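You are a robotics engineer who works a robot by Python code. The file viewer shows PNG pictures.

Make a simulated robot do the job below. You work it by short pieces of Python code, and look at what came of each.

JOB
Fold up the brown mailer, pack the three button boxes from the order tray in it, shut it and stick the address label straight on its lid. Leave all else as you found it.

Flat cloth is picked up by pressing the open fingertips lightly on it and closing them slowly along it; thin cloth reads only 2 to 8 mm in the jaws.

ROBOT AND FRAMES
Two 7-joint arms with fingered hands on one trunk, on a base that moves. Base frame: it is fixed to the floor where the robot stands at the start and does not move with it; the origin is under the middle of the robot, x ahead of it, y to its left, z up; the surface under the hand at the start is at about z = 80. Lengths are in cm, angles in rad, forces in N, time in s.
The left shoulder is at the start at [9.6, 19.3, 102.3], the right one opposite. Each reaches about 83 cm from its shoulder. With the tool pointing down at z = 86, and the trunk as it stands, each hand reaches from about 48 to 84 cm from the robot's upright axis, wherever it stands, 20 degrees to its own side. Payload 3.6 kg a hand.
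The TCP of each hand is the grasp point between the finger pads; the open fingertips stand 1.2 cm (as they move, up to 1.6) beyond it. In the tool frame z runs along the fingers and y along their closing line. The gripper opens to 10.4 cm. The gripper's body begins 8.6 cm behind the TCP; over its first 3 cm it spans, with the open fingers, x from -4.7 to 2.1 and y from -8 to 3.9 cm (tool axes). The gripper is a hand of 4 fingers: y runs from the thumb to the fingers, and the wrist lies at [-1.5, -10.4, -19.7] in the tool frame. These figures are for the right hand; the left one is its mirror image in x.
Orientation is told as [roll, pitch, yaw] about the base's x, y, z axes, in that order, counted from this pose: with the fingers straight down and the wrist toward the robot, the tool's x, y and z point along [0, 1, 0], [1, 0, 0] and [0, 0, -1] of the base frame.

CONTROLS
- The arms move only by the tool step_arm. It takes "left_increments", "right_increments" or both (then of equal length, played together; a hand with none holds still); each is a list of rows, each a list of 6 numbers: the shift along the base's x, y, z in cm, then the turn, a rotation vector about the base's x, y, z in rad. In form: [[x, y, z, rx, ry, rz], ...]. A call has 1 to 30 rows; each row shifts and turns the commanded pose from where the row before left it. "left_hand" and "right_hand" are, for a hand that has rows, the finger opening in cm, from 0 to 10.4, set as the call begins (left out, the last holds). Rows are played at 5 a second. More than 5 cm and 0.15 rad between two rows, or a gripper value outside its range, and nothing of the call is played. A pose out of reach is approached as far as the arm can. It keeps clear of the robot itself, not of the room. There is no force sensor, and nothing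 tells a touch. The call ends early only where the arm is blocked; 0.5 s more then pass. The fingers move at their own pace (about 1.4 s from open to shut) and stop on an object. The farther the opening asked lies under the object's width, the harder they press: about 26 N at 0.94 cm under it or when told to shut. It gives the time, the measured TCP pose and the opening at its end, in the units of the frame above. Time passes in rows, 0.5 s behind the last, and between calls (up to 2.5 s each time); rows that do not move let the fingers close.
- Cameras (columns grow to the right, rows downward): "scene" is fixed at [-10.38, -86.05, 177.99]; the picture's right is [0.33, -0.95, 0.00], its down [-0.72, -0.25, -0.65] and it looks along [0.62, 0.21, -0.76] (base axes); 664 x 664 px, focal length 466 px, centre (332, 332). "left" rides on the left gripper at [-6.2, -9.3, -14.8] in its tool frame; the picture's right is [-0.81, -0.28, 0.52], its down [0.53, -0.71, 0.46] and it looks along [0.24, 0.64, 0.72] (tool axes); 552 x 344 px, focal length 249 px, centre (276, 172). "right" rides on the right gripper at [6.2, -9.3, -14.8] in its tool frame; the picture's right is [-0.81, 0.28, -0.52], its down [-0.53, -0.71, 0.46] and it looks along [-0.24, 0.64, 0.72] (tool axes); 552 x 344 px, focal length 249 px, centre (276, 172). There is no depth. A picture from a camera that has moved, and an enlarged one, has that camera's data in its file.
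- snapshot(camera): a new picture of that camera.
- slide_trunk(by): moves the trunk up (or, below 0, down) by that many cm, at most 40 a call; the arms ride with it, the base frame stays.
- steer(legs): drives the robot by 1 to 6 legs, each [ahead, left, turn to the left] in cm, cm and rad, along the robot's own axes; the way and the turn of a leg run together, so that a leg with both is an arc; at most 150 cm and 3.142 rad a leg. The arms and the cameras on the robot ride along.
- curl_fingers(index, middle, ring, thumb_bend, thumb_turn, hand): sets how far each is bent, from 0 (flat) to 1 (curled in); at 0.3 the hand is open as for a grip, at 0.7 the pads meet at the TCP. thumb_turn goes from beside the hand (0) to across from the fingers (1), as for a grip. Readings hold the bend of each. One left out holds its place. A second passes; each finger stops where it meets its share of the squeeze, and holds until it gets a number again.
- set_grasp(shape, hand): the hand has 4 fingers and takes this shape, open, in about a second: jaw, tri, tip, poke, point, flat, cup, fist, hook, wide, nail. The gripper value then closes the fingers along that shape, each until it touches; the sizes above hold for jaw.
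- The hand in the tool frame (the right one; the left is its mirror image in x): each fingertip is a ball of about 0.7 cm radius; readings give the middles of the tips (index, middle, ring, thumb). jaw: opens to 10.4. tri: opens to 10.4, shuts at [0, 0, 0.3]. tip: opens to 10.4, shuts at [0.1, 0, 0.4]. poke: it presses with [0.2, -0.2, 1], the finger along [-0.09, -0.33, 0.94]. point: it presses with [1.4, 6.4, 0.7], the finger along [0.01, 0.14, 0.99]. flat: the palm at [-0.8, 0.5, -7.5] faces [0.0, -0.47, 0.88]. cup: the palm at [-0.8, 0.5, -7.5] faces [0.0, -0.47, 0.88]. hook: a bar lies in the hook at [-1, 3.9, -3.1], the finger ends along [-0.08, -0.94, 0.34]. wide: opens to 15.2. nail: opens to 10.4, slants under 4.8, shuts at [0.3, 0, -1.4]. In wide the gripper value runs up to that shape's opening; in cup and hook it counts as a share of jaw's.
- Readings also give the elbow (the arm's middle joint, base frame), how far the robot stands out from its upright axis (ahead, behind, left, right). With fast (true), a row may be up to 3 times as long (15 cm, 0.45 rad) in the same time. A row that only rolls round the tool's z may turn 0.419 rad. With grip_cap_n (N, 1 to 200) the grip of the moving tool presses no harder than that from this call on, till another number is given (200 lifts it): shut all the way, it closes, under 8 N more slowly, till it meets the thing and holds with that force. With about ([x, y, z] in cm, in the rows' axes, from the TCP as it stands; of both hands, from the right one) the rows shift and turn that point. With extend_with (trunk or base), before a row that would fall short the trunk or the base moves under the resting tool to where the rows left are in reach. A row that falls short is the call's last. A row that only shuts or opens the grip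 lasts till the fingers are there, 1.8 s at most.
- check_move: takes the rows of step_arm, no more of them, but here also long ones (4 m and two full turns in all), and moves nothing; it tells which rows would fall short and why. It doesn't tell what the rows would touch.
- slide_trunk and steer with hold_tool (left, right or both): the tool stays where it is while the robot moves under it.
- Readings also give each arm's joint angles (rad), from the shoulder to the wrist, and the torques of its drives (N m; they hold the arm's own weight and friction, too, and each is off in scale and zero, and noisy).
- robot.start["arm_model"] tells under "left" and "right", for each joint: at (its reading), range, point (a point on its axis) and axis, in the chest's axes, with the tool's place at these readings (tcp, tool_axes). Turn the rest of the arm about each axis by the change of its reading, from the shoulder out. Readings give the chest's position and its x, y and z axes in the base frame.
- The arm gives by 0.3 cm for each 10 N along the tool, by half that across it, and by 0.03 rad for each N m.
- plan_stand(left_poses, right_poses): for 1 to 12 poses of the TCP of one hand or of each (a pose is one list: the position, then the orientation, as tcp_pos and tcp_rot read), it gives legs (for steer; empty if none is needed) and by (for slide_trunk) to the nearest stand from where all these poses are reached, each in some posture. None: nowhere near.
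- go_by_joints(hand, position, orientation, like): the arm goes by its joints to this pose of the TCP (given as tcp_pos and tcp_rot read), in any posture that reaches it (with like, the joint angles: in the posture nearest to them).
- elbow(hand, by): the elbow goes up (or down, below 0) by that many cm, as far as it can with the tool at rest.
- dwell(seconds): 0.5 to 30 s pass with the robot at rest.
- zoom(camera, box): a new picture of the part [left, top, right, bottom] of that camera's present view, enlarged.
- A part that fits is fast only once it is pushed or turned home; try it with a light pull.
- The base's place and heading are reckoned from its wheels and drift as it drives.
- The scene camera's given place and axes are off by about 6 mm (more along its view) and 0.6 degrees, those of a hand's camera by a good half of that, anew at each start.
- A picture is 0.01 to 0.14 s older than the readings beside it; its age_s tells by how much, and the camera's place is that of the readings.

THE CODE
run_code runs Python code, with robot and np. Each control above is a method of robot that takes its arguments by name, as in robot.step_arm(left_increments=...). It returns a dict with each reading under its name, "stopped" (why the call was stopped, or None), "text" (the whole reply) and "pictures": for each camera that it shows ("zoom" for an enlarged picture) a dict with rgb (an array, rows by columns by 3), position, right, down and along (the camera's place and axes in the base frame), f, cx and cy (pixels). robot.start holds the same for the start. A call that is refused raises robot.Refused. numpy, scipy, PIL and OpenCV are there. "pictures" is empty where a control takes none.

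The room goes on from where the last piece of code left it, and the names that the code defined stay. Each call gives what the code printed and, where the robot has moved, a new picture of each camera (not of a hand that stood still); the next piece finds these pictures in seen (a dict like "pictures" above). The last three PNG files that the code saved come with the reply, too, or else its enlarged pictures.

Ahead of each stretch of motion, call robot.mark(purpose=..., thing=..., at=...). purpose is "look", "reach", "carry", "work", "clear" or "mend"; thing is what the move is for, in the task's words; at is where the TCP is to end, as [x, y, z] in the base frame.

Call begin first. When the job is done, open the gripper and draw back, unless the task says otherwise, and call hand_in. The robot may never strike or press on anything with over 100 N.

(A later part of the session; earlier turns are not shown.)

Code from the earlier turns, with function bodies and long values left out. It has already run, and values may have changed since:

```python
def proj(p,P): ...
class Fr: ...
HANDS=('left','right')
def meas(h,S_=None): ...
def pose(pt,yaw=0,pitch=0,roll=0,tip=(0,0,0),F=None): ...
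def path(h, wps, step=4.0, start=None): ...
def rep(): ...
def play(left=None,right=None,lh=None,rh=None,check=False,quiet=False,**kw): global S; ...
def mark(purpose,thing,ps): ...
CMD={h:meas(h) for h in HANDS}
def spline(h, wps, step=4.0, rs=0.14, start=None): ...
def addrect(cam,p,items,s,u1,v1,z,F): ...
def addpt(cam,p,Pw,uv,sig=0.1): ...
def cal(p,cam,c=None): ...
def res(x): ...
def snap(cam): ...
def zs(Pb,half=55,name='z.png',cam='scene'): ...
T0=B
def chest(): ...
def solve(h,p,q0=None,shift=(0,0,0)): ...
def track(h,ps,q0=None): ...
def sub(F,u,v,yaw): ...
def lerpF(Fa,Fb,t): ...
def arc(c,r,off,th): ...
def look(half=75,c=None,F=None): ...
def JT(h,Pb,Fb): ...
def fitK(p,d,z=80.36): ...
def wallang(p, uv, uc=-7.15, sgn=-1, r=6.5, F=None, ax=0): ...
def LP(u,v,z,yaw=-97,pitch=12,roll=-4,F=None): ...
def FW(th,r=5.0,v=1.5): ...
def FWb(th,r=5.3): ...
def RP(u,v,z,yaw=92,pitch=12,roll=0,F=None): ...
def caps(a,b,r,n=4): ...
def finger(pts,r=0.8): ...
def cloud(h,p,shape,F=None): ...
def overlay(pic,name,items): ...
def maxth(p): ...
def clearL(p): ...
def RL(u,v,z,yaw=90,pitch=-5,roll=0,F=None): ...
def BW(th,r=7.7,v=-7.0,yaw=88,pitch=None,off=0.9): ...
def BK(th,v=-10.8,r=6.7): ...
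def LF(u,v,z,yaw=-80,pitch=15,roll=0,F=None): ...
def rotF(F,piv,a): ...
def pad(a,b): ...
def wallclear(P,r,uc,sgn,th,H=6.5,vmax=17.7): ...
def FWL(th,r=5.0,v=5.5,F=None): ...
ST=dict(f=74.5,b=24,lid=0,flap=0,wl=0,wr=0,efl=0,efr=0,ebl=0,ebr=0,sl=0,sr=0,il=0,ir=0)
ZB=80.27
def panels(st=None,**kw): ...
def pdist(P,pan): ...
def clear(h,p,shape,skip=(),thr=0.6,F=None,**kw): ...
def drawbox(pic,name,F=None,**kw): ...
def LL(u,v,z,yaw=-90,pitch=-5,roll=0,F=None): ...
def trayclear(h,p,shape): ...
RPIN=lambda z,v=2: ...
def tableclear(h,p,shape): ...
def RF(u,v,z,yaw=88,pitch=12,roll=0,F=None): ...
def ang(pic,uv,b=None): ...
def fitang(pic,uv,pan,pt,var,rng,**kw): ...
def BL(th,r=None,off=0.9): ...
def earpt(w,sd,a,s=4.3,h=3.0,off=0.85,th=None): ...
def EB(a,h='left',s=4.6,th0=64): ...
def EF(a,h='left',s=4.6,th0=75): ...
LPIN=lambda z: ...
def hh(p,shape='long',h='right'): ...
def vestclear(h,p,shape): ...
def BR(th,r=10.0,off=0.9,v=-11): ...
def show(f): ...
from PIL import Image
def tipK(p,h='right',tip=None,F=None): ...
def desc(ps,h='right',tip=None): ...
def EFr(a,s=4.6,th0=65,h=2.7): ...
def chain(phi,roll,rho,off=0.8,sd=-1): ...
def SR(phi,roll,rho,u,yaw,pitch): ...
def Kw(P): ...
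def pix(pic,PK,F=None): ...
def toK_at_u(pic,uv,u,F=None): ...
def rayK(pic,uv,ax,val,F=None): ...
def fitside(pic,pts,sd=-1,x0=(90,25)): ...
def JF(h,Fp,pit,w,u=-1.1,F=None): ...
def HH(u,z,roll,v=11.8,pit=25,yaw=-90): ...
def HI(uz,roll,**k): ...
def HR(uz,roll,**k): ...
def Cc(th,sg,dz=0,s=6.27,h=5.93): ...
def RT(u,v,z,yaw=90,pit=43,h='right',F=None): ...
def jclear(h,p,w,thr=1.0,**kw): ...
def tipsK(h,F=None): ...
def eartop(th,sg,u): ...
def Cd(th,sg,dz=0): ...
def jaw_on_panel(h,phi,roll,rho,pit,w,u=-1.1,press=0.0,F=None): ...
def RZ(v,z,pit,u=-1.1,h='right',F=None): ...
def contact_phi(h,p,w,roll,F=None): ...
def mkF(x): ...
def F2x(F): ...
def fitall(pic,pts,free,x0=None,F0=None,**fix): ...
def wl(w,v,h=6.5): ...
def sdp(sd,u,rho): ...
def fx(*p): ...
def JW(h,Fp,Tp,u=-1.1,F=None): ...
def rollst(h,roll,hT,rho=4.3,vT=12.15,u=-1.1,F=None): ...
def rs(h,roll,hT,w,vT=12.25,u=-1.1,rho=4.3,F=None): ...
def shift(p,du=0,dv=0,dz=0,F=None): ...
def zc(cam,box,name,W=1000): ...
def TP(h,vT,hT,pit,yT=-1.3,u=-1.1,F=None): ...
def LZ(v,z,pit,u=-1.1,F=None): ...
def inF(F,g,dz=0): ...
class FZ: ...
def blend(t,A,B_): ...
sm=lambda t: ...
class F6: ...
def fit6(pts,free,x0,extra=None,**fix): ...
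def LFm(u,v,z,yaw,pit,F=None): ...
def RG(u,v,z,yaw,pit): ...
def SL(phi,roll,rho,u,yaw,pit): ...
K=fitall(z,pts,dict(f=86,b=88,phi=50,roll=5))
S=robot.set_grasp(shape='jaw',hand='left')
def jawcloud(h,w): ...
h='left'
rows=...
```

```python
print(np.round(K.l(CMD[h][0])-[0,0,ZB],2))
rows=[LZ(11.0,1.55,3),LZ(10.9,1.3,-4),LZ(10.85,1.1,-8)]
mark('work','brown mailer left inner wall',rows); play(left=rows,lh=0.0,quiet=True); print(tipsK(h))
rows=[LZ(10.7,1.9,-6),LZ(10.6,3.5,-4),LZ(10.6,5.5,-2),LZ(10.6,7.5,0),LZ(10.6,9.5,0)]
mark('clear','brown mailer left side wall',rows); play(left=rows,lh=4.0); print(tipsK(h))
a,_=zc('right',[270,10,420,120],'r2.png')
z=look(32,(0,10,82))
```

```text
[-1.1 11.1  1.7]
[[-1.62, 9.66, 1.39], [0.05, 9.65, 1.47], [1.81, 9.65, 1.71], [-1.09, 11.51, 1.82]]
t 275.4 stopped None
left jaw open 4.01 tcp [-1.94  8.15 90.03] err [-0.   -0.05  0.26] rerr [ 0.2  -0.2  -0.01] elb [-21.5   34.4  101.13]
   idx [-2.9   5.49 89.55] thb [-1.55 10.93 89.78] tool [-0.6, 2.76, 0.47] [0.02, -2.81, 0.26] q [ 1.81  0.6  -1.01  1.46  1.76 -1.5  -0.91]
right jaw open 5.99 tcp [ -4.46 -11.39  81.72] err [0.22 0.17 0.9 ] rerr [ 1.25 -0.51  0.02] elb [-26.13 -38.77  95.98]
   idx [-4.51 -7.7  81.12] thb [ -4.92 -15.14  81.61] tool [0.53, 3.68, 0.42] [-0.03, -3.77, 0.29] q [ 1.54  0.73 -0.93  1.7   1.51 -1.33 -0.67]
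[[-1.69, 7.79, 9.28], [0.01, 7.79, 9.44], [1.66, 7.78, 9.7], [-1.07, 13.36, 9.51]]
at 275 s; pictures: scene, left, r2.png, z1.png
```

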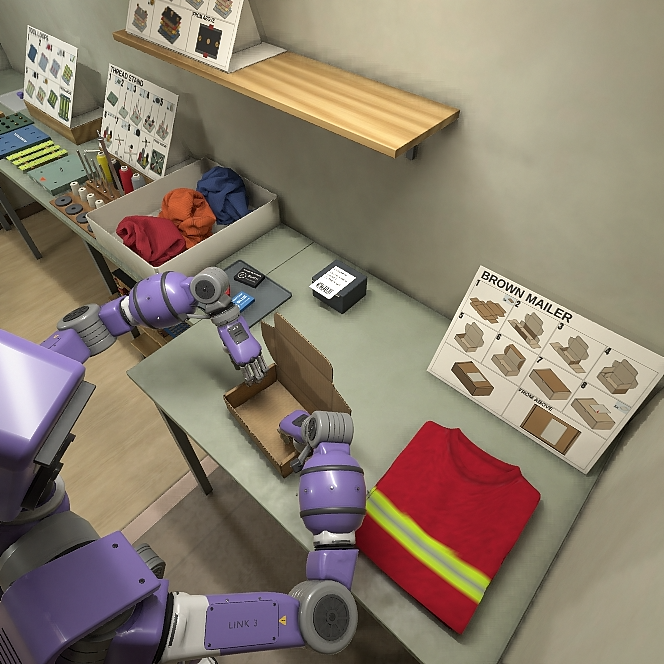

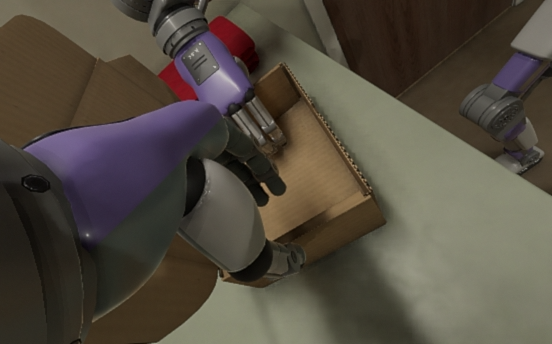

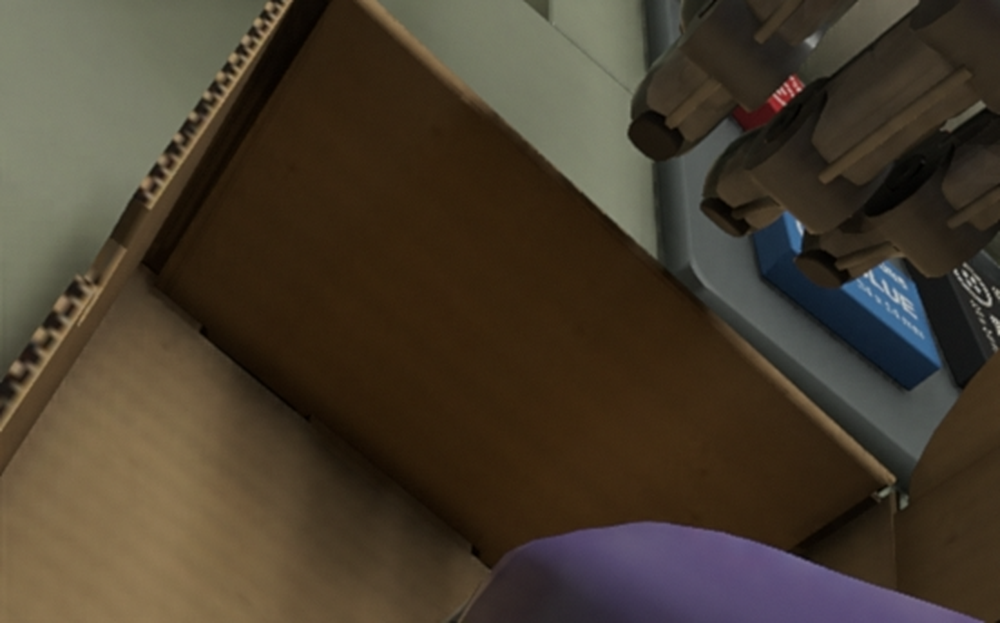

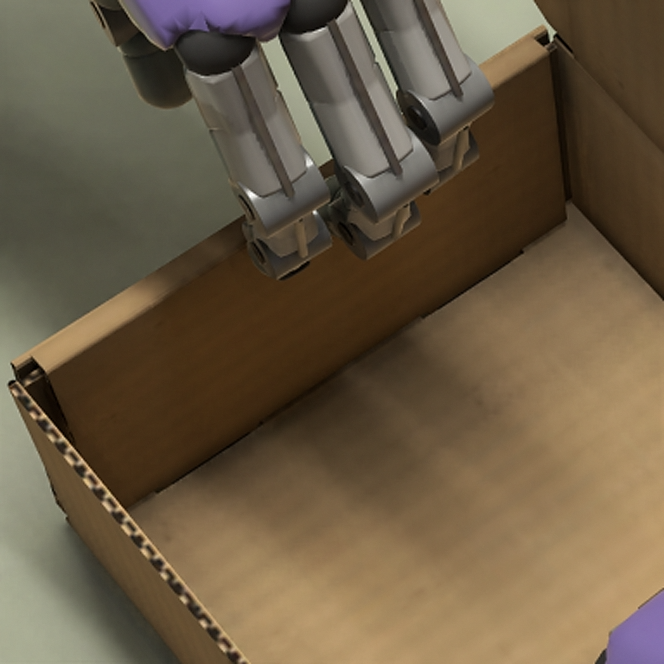

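```python
ST.update(sl=90,il=180,efl=90,ebl=90)
a,_=zc('left',[250,55,330,135],'r2.png')
zt=zs((20,39,81),42,'z2.png')
zd=zs((37,15,86),42,'z3.png')
```

```text
at 275 s; pictures: r2.png, z2.png, z3.png
```

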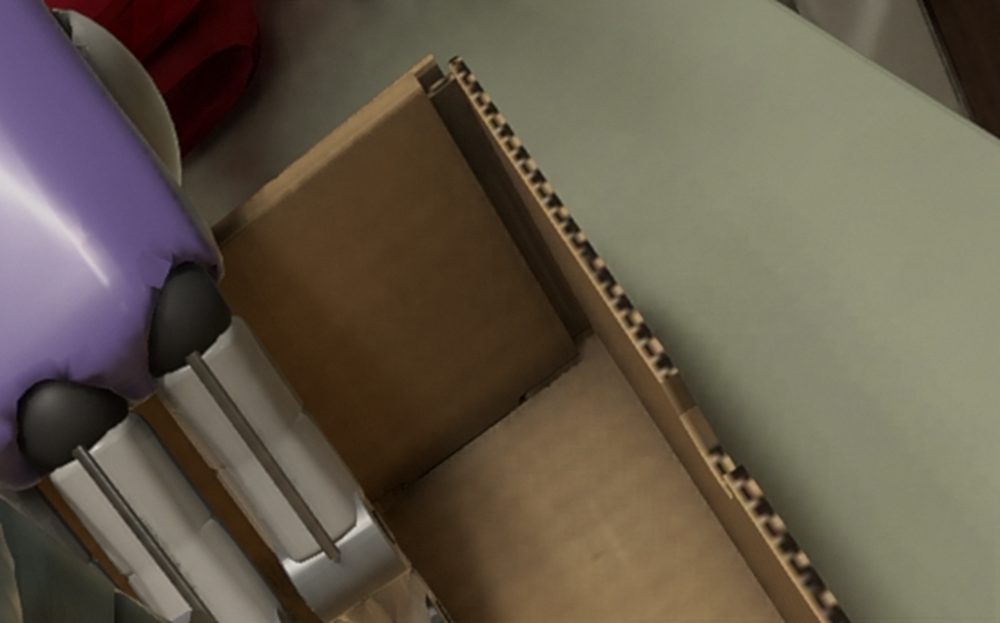

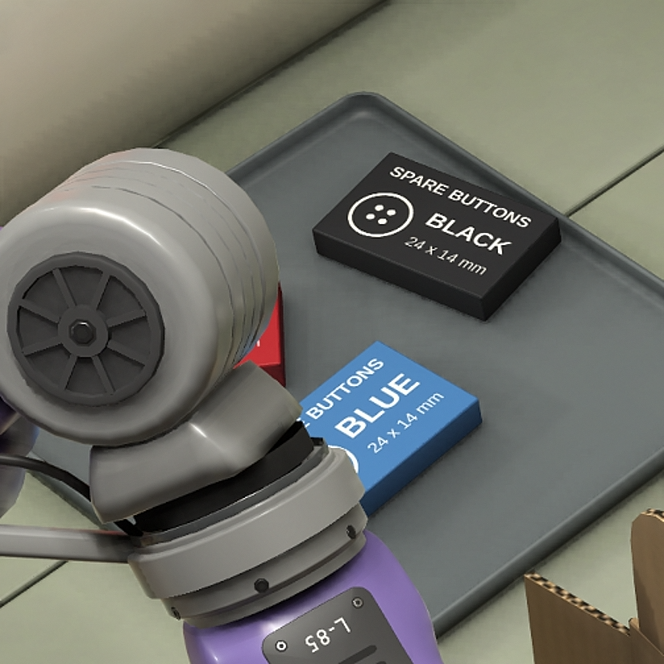

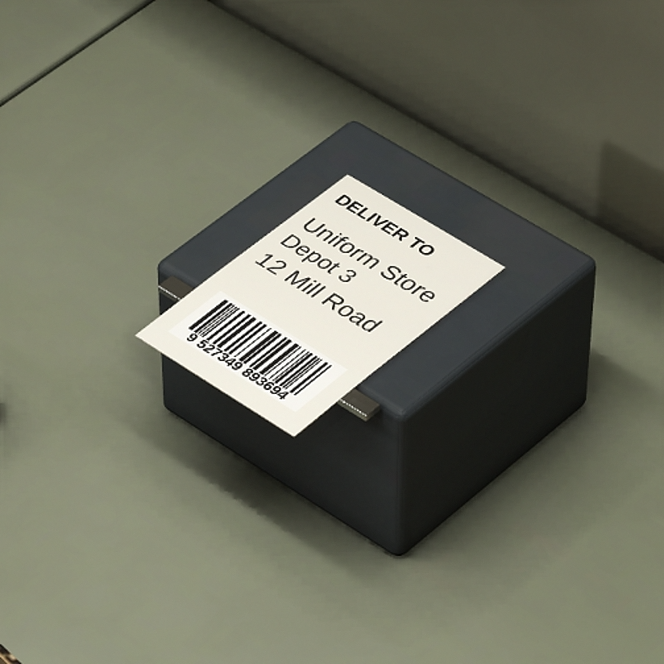

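```python
def rect(pic,pix4,zz,F=T0):
    P=np.array([rayK(pic,uv,2,zz,F=F) for uv in pix4]); c=P.mean(0)
    e1=(P[1]-P[0]+P[2]-P[3])/2; e2=(P[3]-P[0]+P[2]-P[1])/2
    print('centre',np.round(c,2),'sides',round(np.linalg.norm(e1),2),round(np.linalg.norm(e2),2),'dirs',round(np.degrees(np.arctan2(e1[1],e1[0])),1),round(np.degrees(np.arctan2(e2[1],e2[0])),1))
    return c,e1,e2
def height(pic,top,bot,z0,F=T0):
    b=rayK(pic,bot,2,z0,F=F); hs=np.arange(0,9,0.02); e=[np.linalg.norm(pix(pic,(b[0],b[1],z0+x),F)-top) for x in hs]; return round(hs[np.argmin(e)],2),round(min(e),1),b
for t,b in (((483,296),(485,320)),((313,227),(317,252)),((561,217),(559,242)),((482,397),(481,421))): print(height(zt,t,b,80.5))
rect(zt,[(388,152),(561,217),(483,296),(313,227)],82.2)
for t,b in (((403,420),(400,556)),((596,262),(586,403)),((158,268),(164,408))): print(height(zd,t,b,80.16))
for zz in (86,86.5,87): rect(zd,[(135,336),(348,175),(505,267),(294,437)],zz)
print(robot.start['pictures'].keys())
ps=robot.start['pictures']['scene']; Image.fromarray(ps['rgb'][250:340,180:300]).resize((960,720),Image.LANCZOS).save('s0.png')
```

```text
(np.float64(1.24), np.float64(2.4), array([24.61, 36.05, 80.5 ]))
(np.float64(1.3), np.float64(1.4), array([22.81, 43.76, 80.5 ]))
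(np.float64(1.26), np.float64(5.8), array([29.46, 37.17, 80.5 ]))
(np.float64(1.2), np.float64(5.4), array([20.9 , 32.11, 80.5 ]))
centre [25.93 40.01 82.2 ] sides 8.02 4.98 dirs -76.5 -167.2
(np.float64(6.96), np.float64(0.5), array([34.38,  9.62, 80.16]))
(np.float64(7.16), np.float64(0.2), array([44.97,  9.59, 80.16]))
(np.float64(7.12), np.float64(1.3), array([34.18, 21.28, 80.16]))
centre [37.86 16.56 86.  ] sides 11.65 7.71 dirs 0.5 -89.7
centre [37.47 16.2  86.5 ] sides 11.58 7.67 dirs 0.5 -89.7
centre [37.07 15.84 87.  ] sides 11.52 7.63 dirs 0.5 -89.7
dict_keys(['scene', 'right', 'left'])
at 275 s; pictures: s0.png
```

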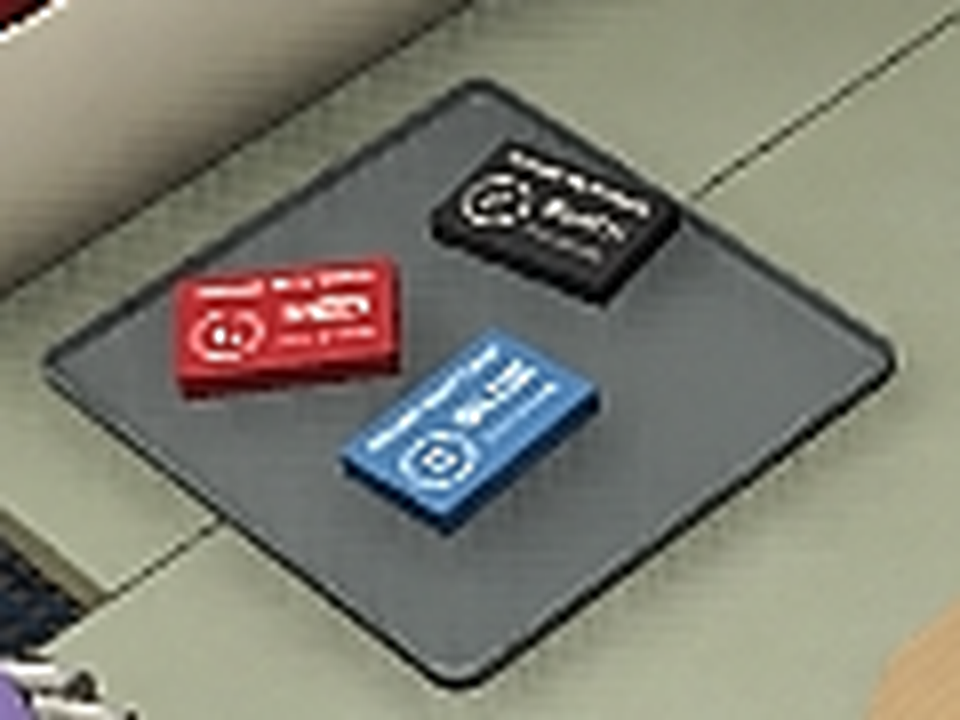

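```python
pss=snap('scene')
s8=lambda L:[(180+x/8,250+y/8) for x,y in L]
BX={}
for n,L in (('blue',[(343,457),(494,326),(600,385),(446,515)]),('red',[(172,276),(395,254),(402,350),(182,377)]),('black',[(514,137),(681,204),(604,280),(433,208)])):
    print(n,end=' '); BX[n]=rect(pss,s8(L),81.85)
rect(zt,[(388,152),(561,217),(483,296),(313,227)],81.85)
# flap over the front wall edge, quasi-static
D=14.65; kf=0.0037*100; kl=0.0039*100   # N cm/deg
for mu in (0.25,0.35,0.5):
  out=[]
  for L in (88.5,87.5,86,84,82,79,76,73,70,67):
    Lr=np.radians(L); C=np.array([13.85*np.sin(Lr),13.85*np.cos(Lr)]); dv=np.array([D,0])-C; d=np.linalg.norm(dv); t=dv/d
    f=np.degrees(np.arctan2(t[0],t[1]))-L; fr=np.radians(f)
    tf=kf*(10+0.5*f); tl=kl*(L-45-10)-2.5-6   # lid opening: spring helps, weight and wing friction hinder
    best=None
    for s in (4.6,):
        # unknown F,N ; finger friction up, fulcrum friction down
        A=np.array([[s,-d],[13.85*(np.cos(fr)-mu*np.sin(fr)),13.85*(-np.cos(fr)+mu*np.sin(fr))]]); b=np.array([tf,tl-tf])
        F_,N_=np.linalg.solve(A,b)
    out.append((L,round(f),round(d,1),round(F_,1),round(N_,1)))
  print(mu,out)
```

```text
blue centre [16.74 34.05 81.85] sides 8.05 5.13 dirs 6.7 -83.5
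red centre [15.79 43.36 81.85] sides 8.12 5.38 dirs -39.0 -125.3
black centre [26.36 40.31 81.85] sides 7.95 4.83 dirs -77.7 -169.6
centre [26.16 40.34 81.85] sides 8.05 5.0 dirs -76.5 -167.2
0.25 [(88.5, 26, np.float64(0.9), np.float64(2.4), np.float64(2.7)), (87.5, 39, np.float64(1.0), np.float64(3.3), np.float64(4.1)), (86, 53, np.float64(1.3), np.float64(4.8), np.float64(6.6)), (84, 65, np.float64(1.7), np.float64(8.1), np.float64(12.8)), (82, 72, np.float64(2.1), np.float64(20.6), np.float64(36.4)), (79, 79, np.float64(2.8), np.float64(-24.2), np.float64(-45.6)), (76, 84, np.float64(3.6), np.float64(-14.6), np.float64(-24.3)), (73, 88, np.float64(4.3), np.float64(-35.9), np.float64(-43.2)), (70, 91, np.float64(5.0), np.float64(26.6), np.float64(20.3)), (67, 94, np.float64(5.7), np.float64(10.4), np.float64(4.7))]
0.35 [(88.5, 26, np.float64(0.9), np.float64(2.4), np.float64(2.7)), (87.5, 39, np.float64(1.0), np.float64(3.3), np.float64(4.2)), (86, 53, np.float64(1.3), np.float64(4.9), np.float64(7.2)), (84, 65, np.float64(1.7), np.float64(10.4), np.float64(18.9)), (82, 72, np.float64(2.1), np.float64(-29.1), np.float64(-70.4)), (79, 79, np.float64(2.8), np.float64(-2.6), np.float64(-10.6)), (76, 84, np.float64(3.6), np.float64(-1.2), np.float64(-6.9)), (73, 88, np.float64(4.3), np.float64(-4.1), np.float64(-9.0)), (70, 91, np.float64(5.0), np.float64(5.7), np.float64(1.1)), (67, 94, np.float64(5.7), np.float64(3.4), np.float64(-0.9))]
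0.5 [(88.5, 26, np.float64(0.9), np.float64(2.4), np.float64(2.8)), (87.5, 39, np.float64(1.0), np.float64(3.3), np.float64(4.4)), (86, 53, np.float64(1.3), np.float64(5.5), np.float64(9.1)), (84, 65, np.float64(1.7), np.float64(-14.5), np.float64(-48.8)), (82, 72, np.float64(2.1), np.float64(1.3), np.float64(-5.1)), (79, 79, np.float64(2.8), np.float64(3.7), np.float64(-0.4)), (76, 84, np.float64(3.6), np.float64(6.3), np.float64(2.7)), (73, 88, np.float64(4.3), np.float64(17.9), np.float64(14.5)), (70, 91, np.float64(5.0), np.float64(-10.4), np.float64(-13.7)), (67, 94, np.float64(5.7), np.float64(-2.4), np.float64(-5.6))]
at 275 s; pictures: none, as the robot has not moved
```

```python
z=look(110,(0,0,85))
def standF(u,v,hd): return mkF([u,v,hd])
def tocur(p,Fs):
    x,y,hd=S['robot x, y, heading']; RB=Fr((x,y),hd)
    return (RB.w(Fs.l(p[0])),RB.R@Fs.R.T@p[1])
def TJ(u,v,zz,yaw,pit=0,roll=0): return pose((u,v,zz),yaw,pit,roll,tip=(0,0,0),F=T0)
tests={'blue':('left',TJ(16.7,34,81.6,-83.4)),'black':('left',TJ(26.2,40.3,81.6,13.2)),'red':('left',TJ(15.8,43.4,81.6,-37.5)),
 'place':('left',LZ(-3.7,1.3,0,u=-0.5)),'lwing0':('left',LL(8.6,14.7,94.8,-95,10)),'lwing1':('left',LL(2.5,10,94.8,-80,15)),
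 'rwing0':('right',RL(8.6,-14.7,94.8,95,10)),'rwing1':('right',RL(2.5,-10,94.8,80,15)),'rpin':('right',RL(-0.5,-1,83.8,65,-35)),
 'support':('left',LL(6.3,-5,98,-45,40)),'flap0':('right',RL(8.6,-5,105.3,100,5)),'flap1':('right',RL(2,-5,99.5,90,-12)),
 'lw2':('left',LL(-3.5,11,89,-90,20)),'rw2':('right',RL(-3.5,-11,89,90,20)),'stop':('left',LL(8.2,-7,85,-100,-35)),'tuck':('right',RL(-7.8,-7.3,87.5,80,0)),
 'label':('left',TJ(32,15.7,87.2,0,62))}
for st in ((-46,6,-7.6),):
    Fs=standF(*st)
    for n,(hh,p) in tests.items():
        q,e,el=solve(hh,tocur(p,Fs)); print(n,np.round(Fs.l(p[0]),1),np.round(q,2),round(e,2),np.round(el,0))
```

```text
blue [58.4 36.  81.6] [ 1.78  0.87 -1.07  0.85  1.89 -1.47 -1.44] 0.04 [-27.  41. 102.]
black [67.  43.5 81.6] [ 1.81  0.92 -1.23  1.1   1.   -0.98  0.62] 0.03 [-27.  42. 103.]
red [56.3 45.2 81.6] [ 1.59  1.23 -1.03  1.24  1.79 -0.98 -0.69] 0.0 [-36.  47. 103.]
place [44.  -6.3 81.6] [ 1.78  0.47 -1.36  1.82  1.45 -1.06 -0.32] 0.01 [-20.  31.  99.]
lwing0 [55.  21.  90.8] [ 1.83  0.83 -1.02  1.24  2.05 -1.55 -1.26] 0.0 [-25.  40. 103.]
lwing1 [46.6 16.1 90.1] [ 1.6   1.15 -0.97  1.9   2.04 -1.06 -0.85] 0.01 [-34.  46. 103.]
rwing0 [ 55.  -26.2  90.8] [ 1.84  0.87 -1.01  1.12  2.07 -1.65 -1.38] 0.02 [-26. -42. 104.]
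rwing1 [ 46.6 -21.3  90.1] [ 1.56  1.24 -0.93  1.82  2.15 -1.14 -1.02] 0.01 [-37. -48. 103.]
rpin [ 41.1 -12.4  87.4] [ 2.01  0.71 -1.39  2.02  1.51 -1.67  0.16] 0.0 [-22. -38. 106.]
support [47.5 -2.7 90.1] [ 1.12  0.69 -0.85  2.34  0.33 -0.77  0.59] 0.02 [-33.  37.  88.]
flap0 [ 55.8 -16.6 102.1] [ 2.11  0.65 -1.04  1.13  2.03 -1.75 -1.11] 0.0 [-21. -37. 109.]
flap1 [ 47.6 -17.4  99.2] [ 2.09  0.88 -1.11  1.74  1.88 -1.64 -0.64] 0.0 [-26. -42. 109.]
lw2 [42.1 16.6 83.5] [ 1.36  1.19 -0.94  1.89  2.19 -1.04 -1.24] 0.01 [-37.  47. 100.]
rw2 [ 42.1 -21.8  83.5] [ 1.32  1.27 -0.91  1.8   2.3  -1.14 -1.39] 0.02 [-39. -49. 102.]
stop [55.4 -0.8 88.6] [ 2.12  0.09 -1.46  1.13  1.53 -1.63 -0.72] 0.03 [-16.  19. 108.]
tuck [ 36.1 -19.5  85.2] [ 1.55  1.42 -1.08  2.28  1.82 -1.01 -0.67] 0.02 [-41. -50. 106.]
label [76.  19.9 87.2] [ 1.09 -0.15  0.18  1.33 -0.16 -0.08 -0.06] 0.0 [-30.  15.  83.]
at 275 s; pictures: z1.png
```

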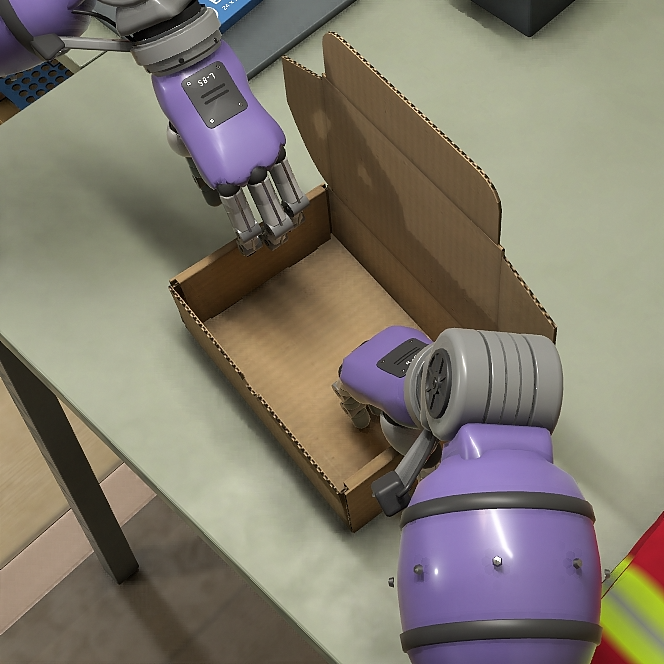

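```python
Fs=standF(-46,6,-7.6)
Lq=spline('left',[LZ(20,11,0,u=-1.5),tocur(TJ(16.7,34,92,-83.4),Fs)],step=4.2)
Rq=spline('right',[RZ(-8.6,4.5,-3),RZ(-9,9.5,-2),RZ(-17,11.5,3,u=-1.5),tocur(RL(8.8,-20.5,94.8,95,10),Fs)],step=3.6)
for p in Rq: print(np.round(K.l(p[0])-[0,0,ZB],1),jclear('right',p,6,thr=1.0)[0],end='; ')
print()
for p in Lq: print(np.round(K.l(p[0])-[0,0,ZB],1),jclear('left',p,6,thr=1.0)[0],end='; ')
x,y,hd=S['robot x, y, heading']; RB=Fr((x,y),hd)
d=RB.l(Fs.c); leg=[float(d[0]),float(d[1]),float(Fs.yaw-hd)]; print(leg)
mark('clear','brown mailer',Rq); play(left=Lq,right=Rq,lh=6.6)
S=robot.set_grasp(shape='point',hand='right'); S=robot.curl_fingers(index=0,hand='right')
robot.mark(purpose='reach',thing='blue button box',at=[float(a) for a in TJ(16.7,34,92,-83.4)[0]])
S=robot.steer(legs=[leg]); print(S['stopped'],S['robot x, y, heading'],S['right_bend'])
for hh in HANDS: CMD[hh]=meas(hh)
x,y,hd=S['robot x, y, heading']; RB=Fr((x,y),hd); print(F2x(RB)); rep()
```

```text
[-1.1 -8.6  4. ] {'efr': (0.5, 40), 'sr': (0.2, 40), 'ir': (0.9, 40)}; [-1.1 -8.8  8. ] {'sr': (1.0, 40)}; [-1.2 -9.7 10.1] {}; [ -1.9 -13.6  11.2] {}; [ -1.3 -17.3  11.5] {}; [  0.3 -20.1  11.5] {}; [  2.  -23.1  11.4] {}; [  3.9 -26.2  11.1] {}; [  5.9 -29.6  10.6] {}; 
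[-1.4 14.5 10.3] {}; [-1.5 18.5 10.9] {}; [-1.4 22.4 11.2] {}; [-1.2 26.4 11.4] {}; [-0.9 30.3 11.6] {}; [-0.4 34.3 11.7] {}; [ 0.3 38.3 11.7] {}; [9.417765001819994, 6.442968145081461, -0.12991356198854548]
t 278.4 stopped None
left jaw open 6.37 tcp [ 3.17 35.63 92.17] err [0.06 0.16 0.17] rerr [-0.32 -0.14 -0.23] elb [-25.77  41.07 105.54]
   idx [ 3.58 31.66 91.86] thb [ 2.19 39.57 91.85] tool [-0.55, 3.95, 0.33] [-0.01, -4.06, 0.3] q [ 1.92  0.86 -0.92  0.89  1.78 -1.69 -1.29]
right jaw open 5.95 tcp [ -0.42 -32.45  90.75] err [-0.1   0.08 -0.08] rerr [0.13 0.12 0.25] elb [-25.15 -40.84 102.52]
   idx [ -1.27 -28.81  90.99] thb [ -0.06 -36.09  89.8 ] tool [0.53, 3.68, 0.42] [-0.03, -3.77, 0.29] q [ 1.78  0.81 -0.71  0.9   1.85 -1.89 -1.5 ]
None [1.17, -30.47, -0.541] [0.0, 1.0, 1.0, 1.0, 0.87]
[np.float64(-46.04189229897834), np.float64(5.498374349538289), np.float64(-7.604952533245852)]
t 283.0 stopped None
left jaw open 6.37 tcp [17.03 33.33 92.23] err [0. 0. 0.] rerr [0. 0. 0.] elb [-11.04  42.48 105.53]
   idx [16.94 29.34 91.9 ] thb [16.56 37.36 91.93] tool [-0.55, 3.95, 0.33] [-0.01, -4.06, 0.3] q [ 1.92  0.87 -0.92  0.89  1.78 -1.68 -1.28]
right fingers open 5.02 tcp [  4.74 -33.74  90.85] err [0. 0. 0.] rerr [0. 0. 0.] elb [-21.41 -38.86 102.5 ]
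   idx [  3.98 -24.78  94.9 ] thb [  3.05 -31.13  94.07] tool [1.12, 9.49, -2.41] [1.8, 3.06, -2.72] q [ 1.78  0.81 -0.71  0.9   1.85 -1.89 -1.5 ]
at 283 s; pictures: scene, right, left
```

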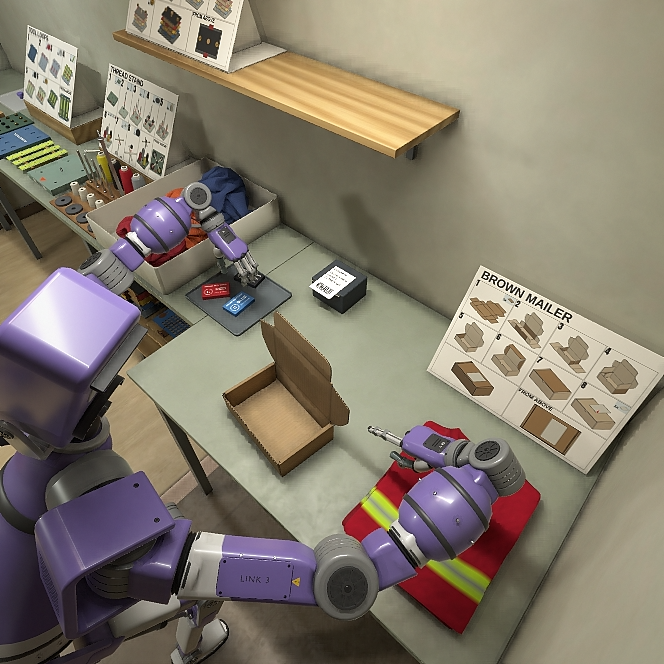

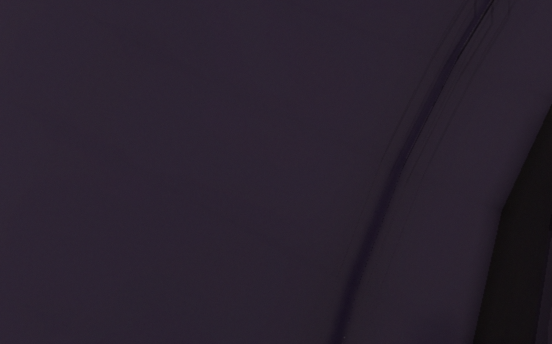

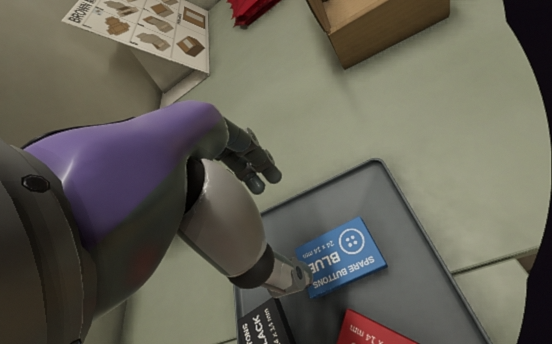

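```python
pl=snap('left'); Image.fromarray(pl['rgb']).resize((1104,688),Image.LANCZOS).save('r.png')
zt=zs((19,39,81),40,'z2.png')
z=look(80,(3,-6,86))
```

```text
at 283 s; pictures: r.png, z2.png, z1.png
```

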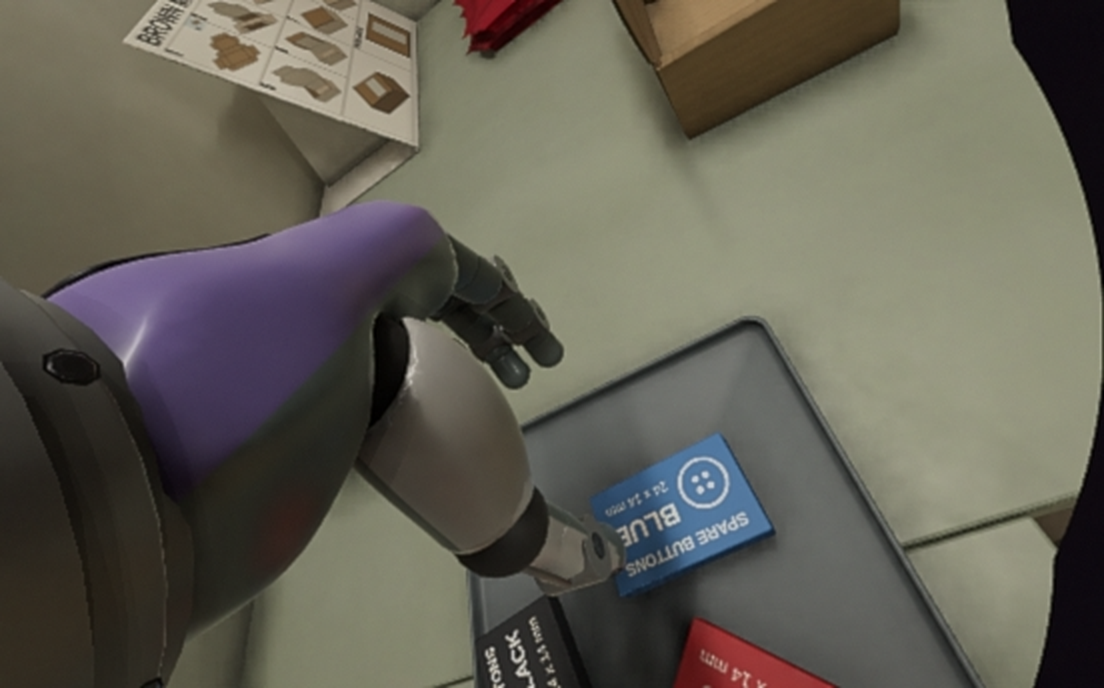

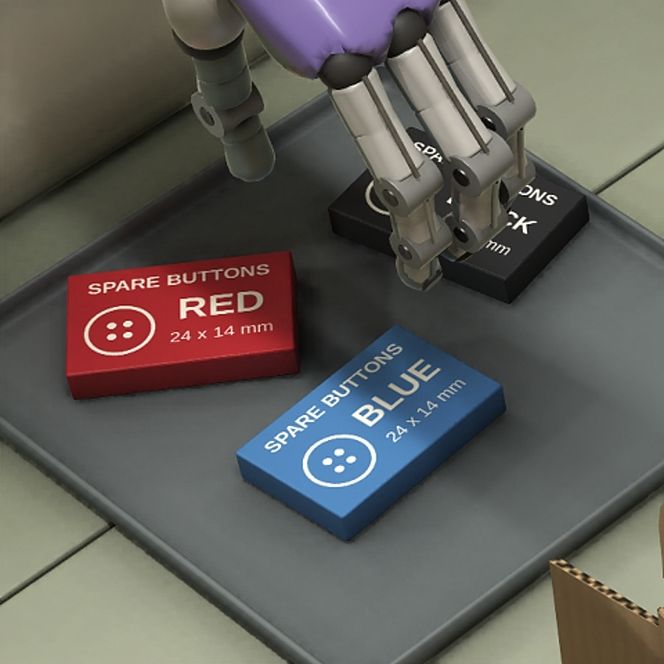

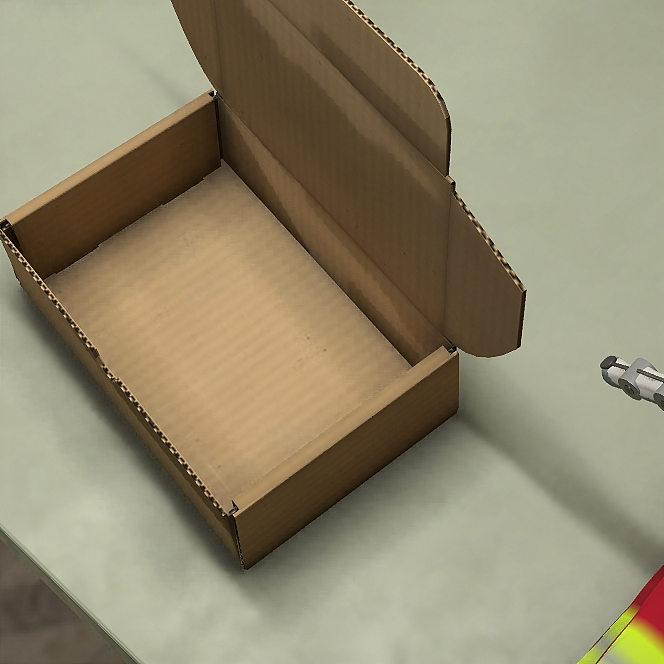

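```python
pts=[(fx(-7.27,-11.4,80.17),(246,570)),(fx(7.27,-11.4,80.17),(458,413)),(fx(-7.27,-11.35,ZB+6.6),(236,516)),(fx(7.27,-11.35,ZB+6.6),(459,351)),(fx(7.27,11.35,ZB+6.6),(210,92)),(fx(-7.27,11.35,ZB+6.6),(1,221))]
K=fitall(z,pts,{})
bl=[(236,451),(397,325),(505,383),(345,514)]; rd=[(67,274),(292,251),(298,345),(67,373)]
for t,b in (((345,514),(346,541)),((236,451),(241,476)),((67,373),(73,399)),((298,345),(299,372))): print(height(zt,t,b,80.5)[:2],end=' ')
print()
for zz in (81.6,81.9):
    rect(zt,bl,zz); rect(zt,rd,zz)
    rect(pl,[(x/2,y/2) for x,y in [(773,530),(619,597),(591,497),(720,433)]],zz)
print('mailer foot, left cam',rayK(pl,(690/2,138/2),2,80.17),rayK(pl,(899/2,34/2),2,80.17))
for hh,ti in (('right',0),('left',0),('left',3)):
    pm=meas(hh); P=pm[0]+pm[1]@np.array(S[hh+'_fingertips'][ti]); print(hh,ti,np.round(proj(z if hh=='right' else zt,P),1))
print('red corner',rayK(pl,(696/2,617/2),2,81.8,F=T0),rayK(zt,(298,345),2,81.8,F=T0))
```

```text
T0 [-2.3  -2.54 -8.25] {} res [0.9, 2.1, 0.8, -1.2, -1.2, -0.3, -1.1, -0.2, 2.4, -2.4, -1.6, 1.5]
(np.float64(1.3), np.float64(5.2)) (np.float64(1.24), np.float64(1.6)) (np.float64(1.26), np.float64(1.9)) (np.float64(1.28), np.float64(5.4)) 
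centre [16.89 34.36 81.6 ] sides 7.88 5.14 dirs 4.6 -83.3
centre [15.84 43.58 81.6 ] sides 8.08 5.05 dirs -38.9 -127.4
centre [16.71 33.98 81.6 ] sides 7.98 5.18 dirs 4.6 -86.3
centre [16.72 34.11 81.9 ] sides 7.85 5.12 dirs 4.6 -83.3
centre [15.68 43.29 81.9 ] sides 8.05 5.04 dirs -38.9 -127.4
centre [16.63 34.06 81.9 ] sides 7.89 5.11 dirs 4.6 -86.2
mailer foot, left cam [ 7.03 11.09 80.17] [-7.21 11.43 80.17]
right 0 [621.6 379.9]
left 0 [424.3 266.9]
left 3 [256.2 161.3]
red corner [17.09 38.64 81.8 ] [17.38 38.89 81.8 ]
at 283 s; pictures: none, as the robot has not moved
```

```python
K=Fr(K.w((-0.1,-0.2,0))[:2],K.yaw)
def GB(c,yaw,zz,xo=0.7): return pose((c[0],c[1],zz),yaw,0,tip=(xo,0,0),F=T0)
g=GB((16.65,34.0),-85,81.6)
La=path('left',[GB((16.65,34.0),-85,85),g],step=2.6)
mark('reach','blue button box',La); play(left=La,lh=6.0,quiet=True)
play(left=[g]*2,lh=4.3); print(S['left_fingertips'])
pl=snap('left'); Image.fromarray(pl['rgb']).resize((1104,688),Image.LANCZOS).save('r.png')
zt=zs((19,39,81),40,'z2.png')
```

```text
t 285.4 stopped None
left jaw open 4.56 tcp [15.96 33.9  81.61] err [ 0.01 -0.04  0.01] rerr [-0.05 -0.06  0.1 ] elb [-12.38  43.17 100.63]
   idx [15.7  30.85 81.19] thb [15.59 36.92 81.32] tool [-0.53, 3.01, 0.42] [-0.1, -3.04, 0.29] q [ 1.68  0.88 -0.88  0.91  1.78 -1.54 -1.43]
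right fingers open 5.02 tcp [  4.79 -33.72  90.83] err [ 0.05  0.01 -0.02] rerr [0. 0. 0.] elb [-21.41 -38.86 102.5 ]
   idx [  4.03 -24.77  94.88] thb [  3.1  -31.12  94.05] tool [1.12, 9.49, -2.41] [1.8, 3.06, -2.72] q [ 1.78  0.81 -0.71  0.9   1.85 -1.89 -1.5 ]
[[-0.53, 3.01, 0.42], [1.1, 3.1, 0.41], [2.68, 3.07, 0.1], [-0.1, -3.04, 0.29]]
at 285 s; pictures: scene, left, r.png, z2.png
```

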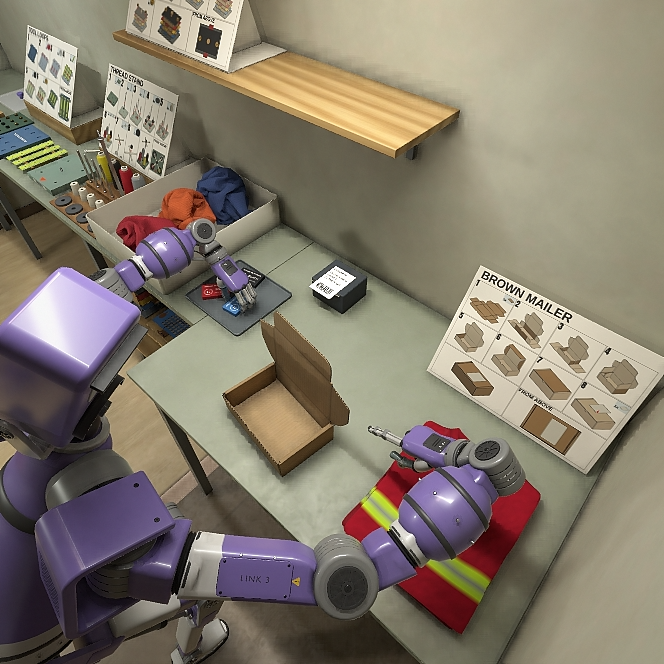

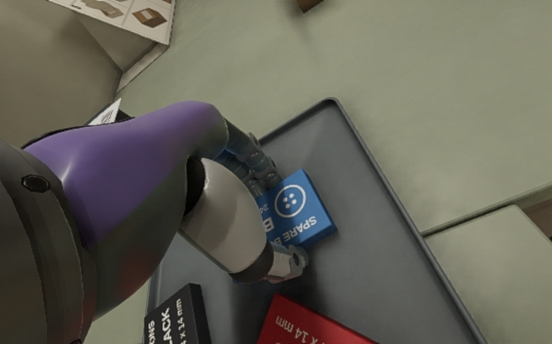

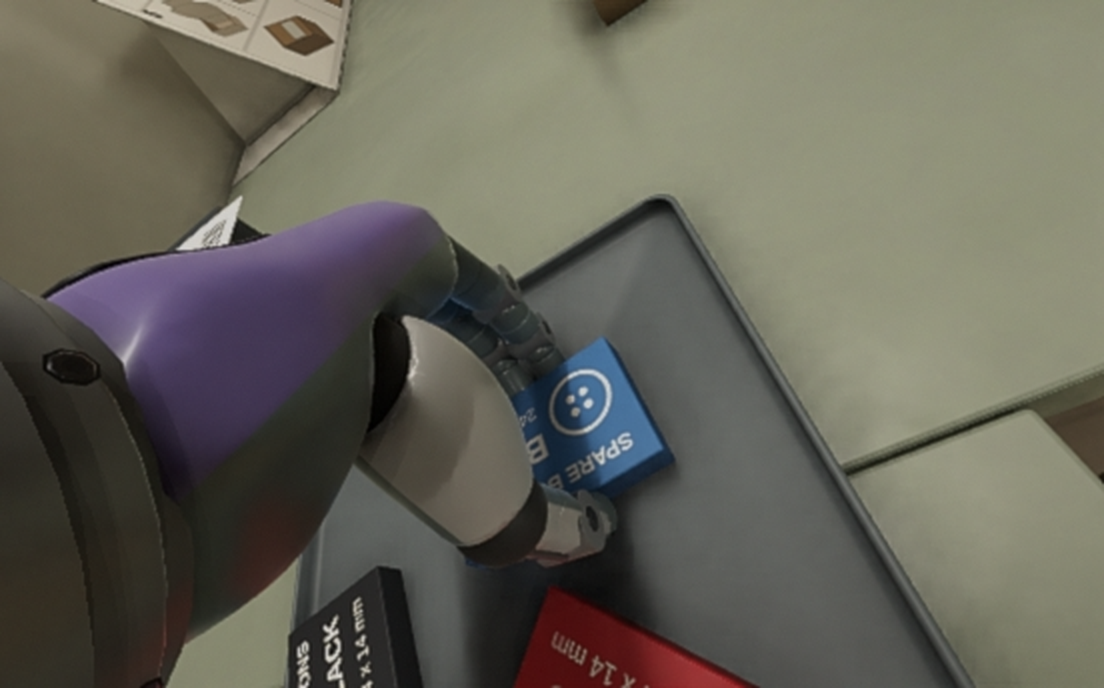

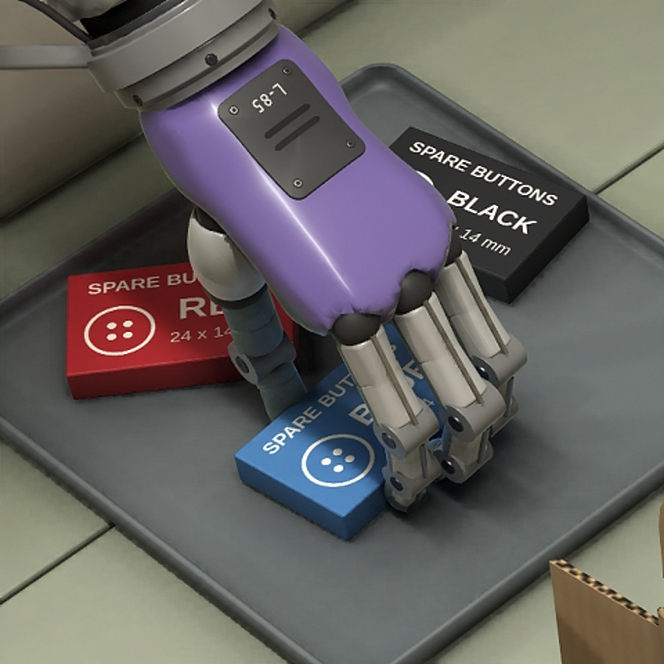

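```python
def up(p,d): return (p[0]+np.array([0,0,d]),p[1])
Lc=spline('left',[up(g,4.0),LZ(27,10.5,0,u=2.0),LZ(14,11,0,u=-1.6),LZ(1,10.3,0,u=-1.2),LZ(-3.5,6.5,0,u=-1.0)],step=4.4)
Ld=path('left',[LZ(-3.5,2.6,0,u=-1.0),LZ(-3.5,1.15,0,u=-1.0)],step=2.2,start=Lc[-1])
for p in Lc+Ld: print(np.round(K.l(p[0])-[0,0,ZB],1),jclear('left',p,5,thr=1.0)[0])
play(left=Lc+Ld,check=True)
```

```text
[12.9 38.9  5.2] {}
[11.9 38.   7.1] {}
[ 9.4 35.4  8.6] {}
[ 6.1 32.   9.6] {}
[ 3.1 28.5 10.3] {}
[ 1.1 25.5 10.6] {}
[-0.2 21.9 10.8] {}
[-1.  18.  10.9] {}
[-1.6 14.1 11. ] {}
[-1.7 10.3 10.9] {}
[-1.6  6.3 10.8] {}
[-1.3  2.5 10.5] {}
[-1.1 -0.7  9.5] {}
[-1.  -3.5  6.5] {}
[-1.  -3.5  4.6] {'ir': (0.6, 24)}
[-1.  -3.5  2.6] {'efr': (0.9, 24), 'ebr': (0.9, 24), 'ir': (0.4, 24)}
[-1.  -3.5  1.2] {'base': (-0.1, 27), 'efr': (0.9, 24), 'ebr': (0.8, 24), 'ir': (0.4, 24)}
17 rows: every row is in reach
left fingertips at the last pose, as now bent (base frame): [[33.1, -60.1, 81.0], [34.5, -61.1, 81.1], [35.9, -61.8, 81.3], [36.7, -55.2, 81.1]]
at 285 s; pictures: scene
```

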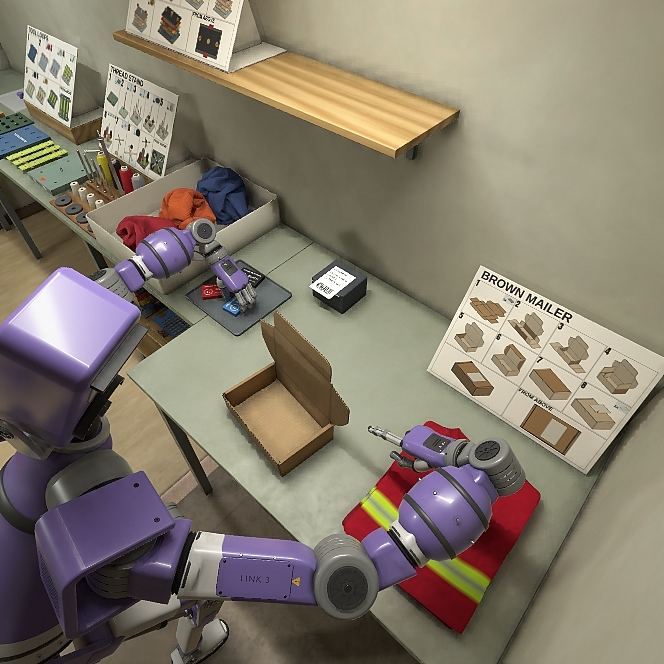

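```python
Lc=spline('left',[up(g,4.0),LZ(27,10.5,0,u=2.0),LZ(14,11,0,u=-1.6),LZ(1,10.3,0,u=-1.2),LZ(-3.4,6.5,0,u=-1.0)],step=4.4)
Ld=path('left',[LZ(-3.4,2.6,0,u=-1.0),LZ(-3.4,1.15,0,u=-1.0)],step=2.2,start=Lc[-1])
mark('carry','blue button box',Ld); play(left=Lc+Ld); print(S['left_opening'],tipsK('left'))
z=look(80,(0,0,84))
pl=snap('left'); Image.fromarray(pl['rgb']).resize((1104,688),Image.LANCZOS).save('r.png')
```

```text
t 289.1 stopped None
left jaw open 4.6 tcp [-3.94 -5.99 81.4 ] err [-0.03 -0.04 -0.02] rerr [-0.18 -0.03  0.06] elb [-8.5  31.91 95.61]
   idx [-4.84 -8.8  81.02] thb [-3.5  -2.84 81.16] tool [-0.49, 2.91, 0.39] [-0.01, -3.18, 0.23] q [ 1.64  0.47 -1.21  1.87  1.37 -1.18 -0.33]
right fingers open 5.02 tcp [  4.8  -33.59  90.84] err [ 0.07  0.15 -0.01] rerr [0. 0. 0.] elb [-21.35 -38.7  102.52]
   idx [  4.05 -24.63  94.89] thb [  3.11 -30.99  94.06] tool [1.12, 9.49, -2.41] [1.8, 3.06, -2.72] q [ 1.77  0.81 -0.72  0.9   1.85 -1.88 -1.5 ]
4.6 [[-1.51, -6.36, 0.75], [0.15, -6.44, 0.73], [1.72, -6.48, 0.99], [-1.04, -0.27, 0.89]]
at 289 s; pictures: scene, left, z1.png, r.png
```

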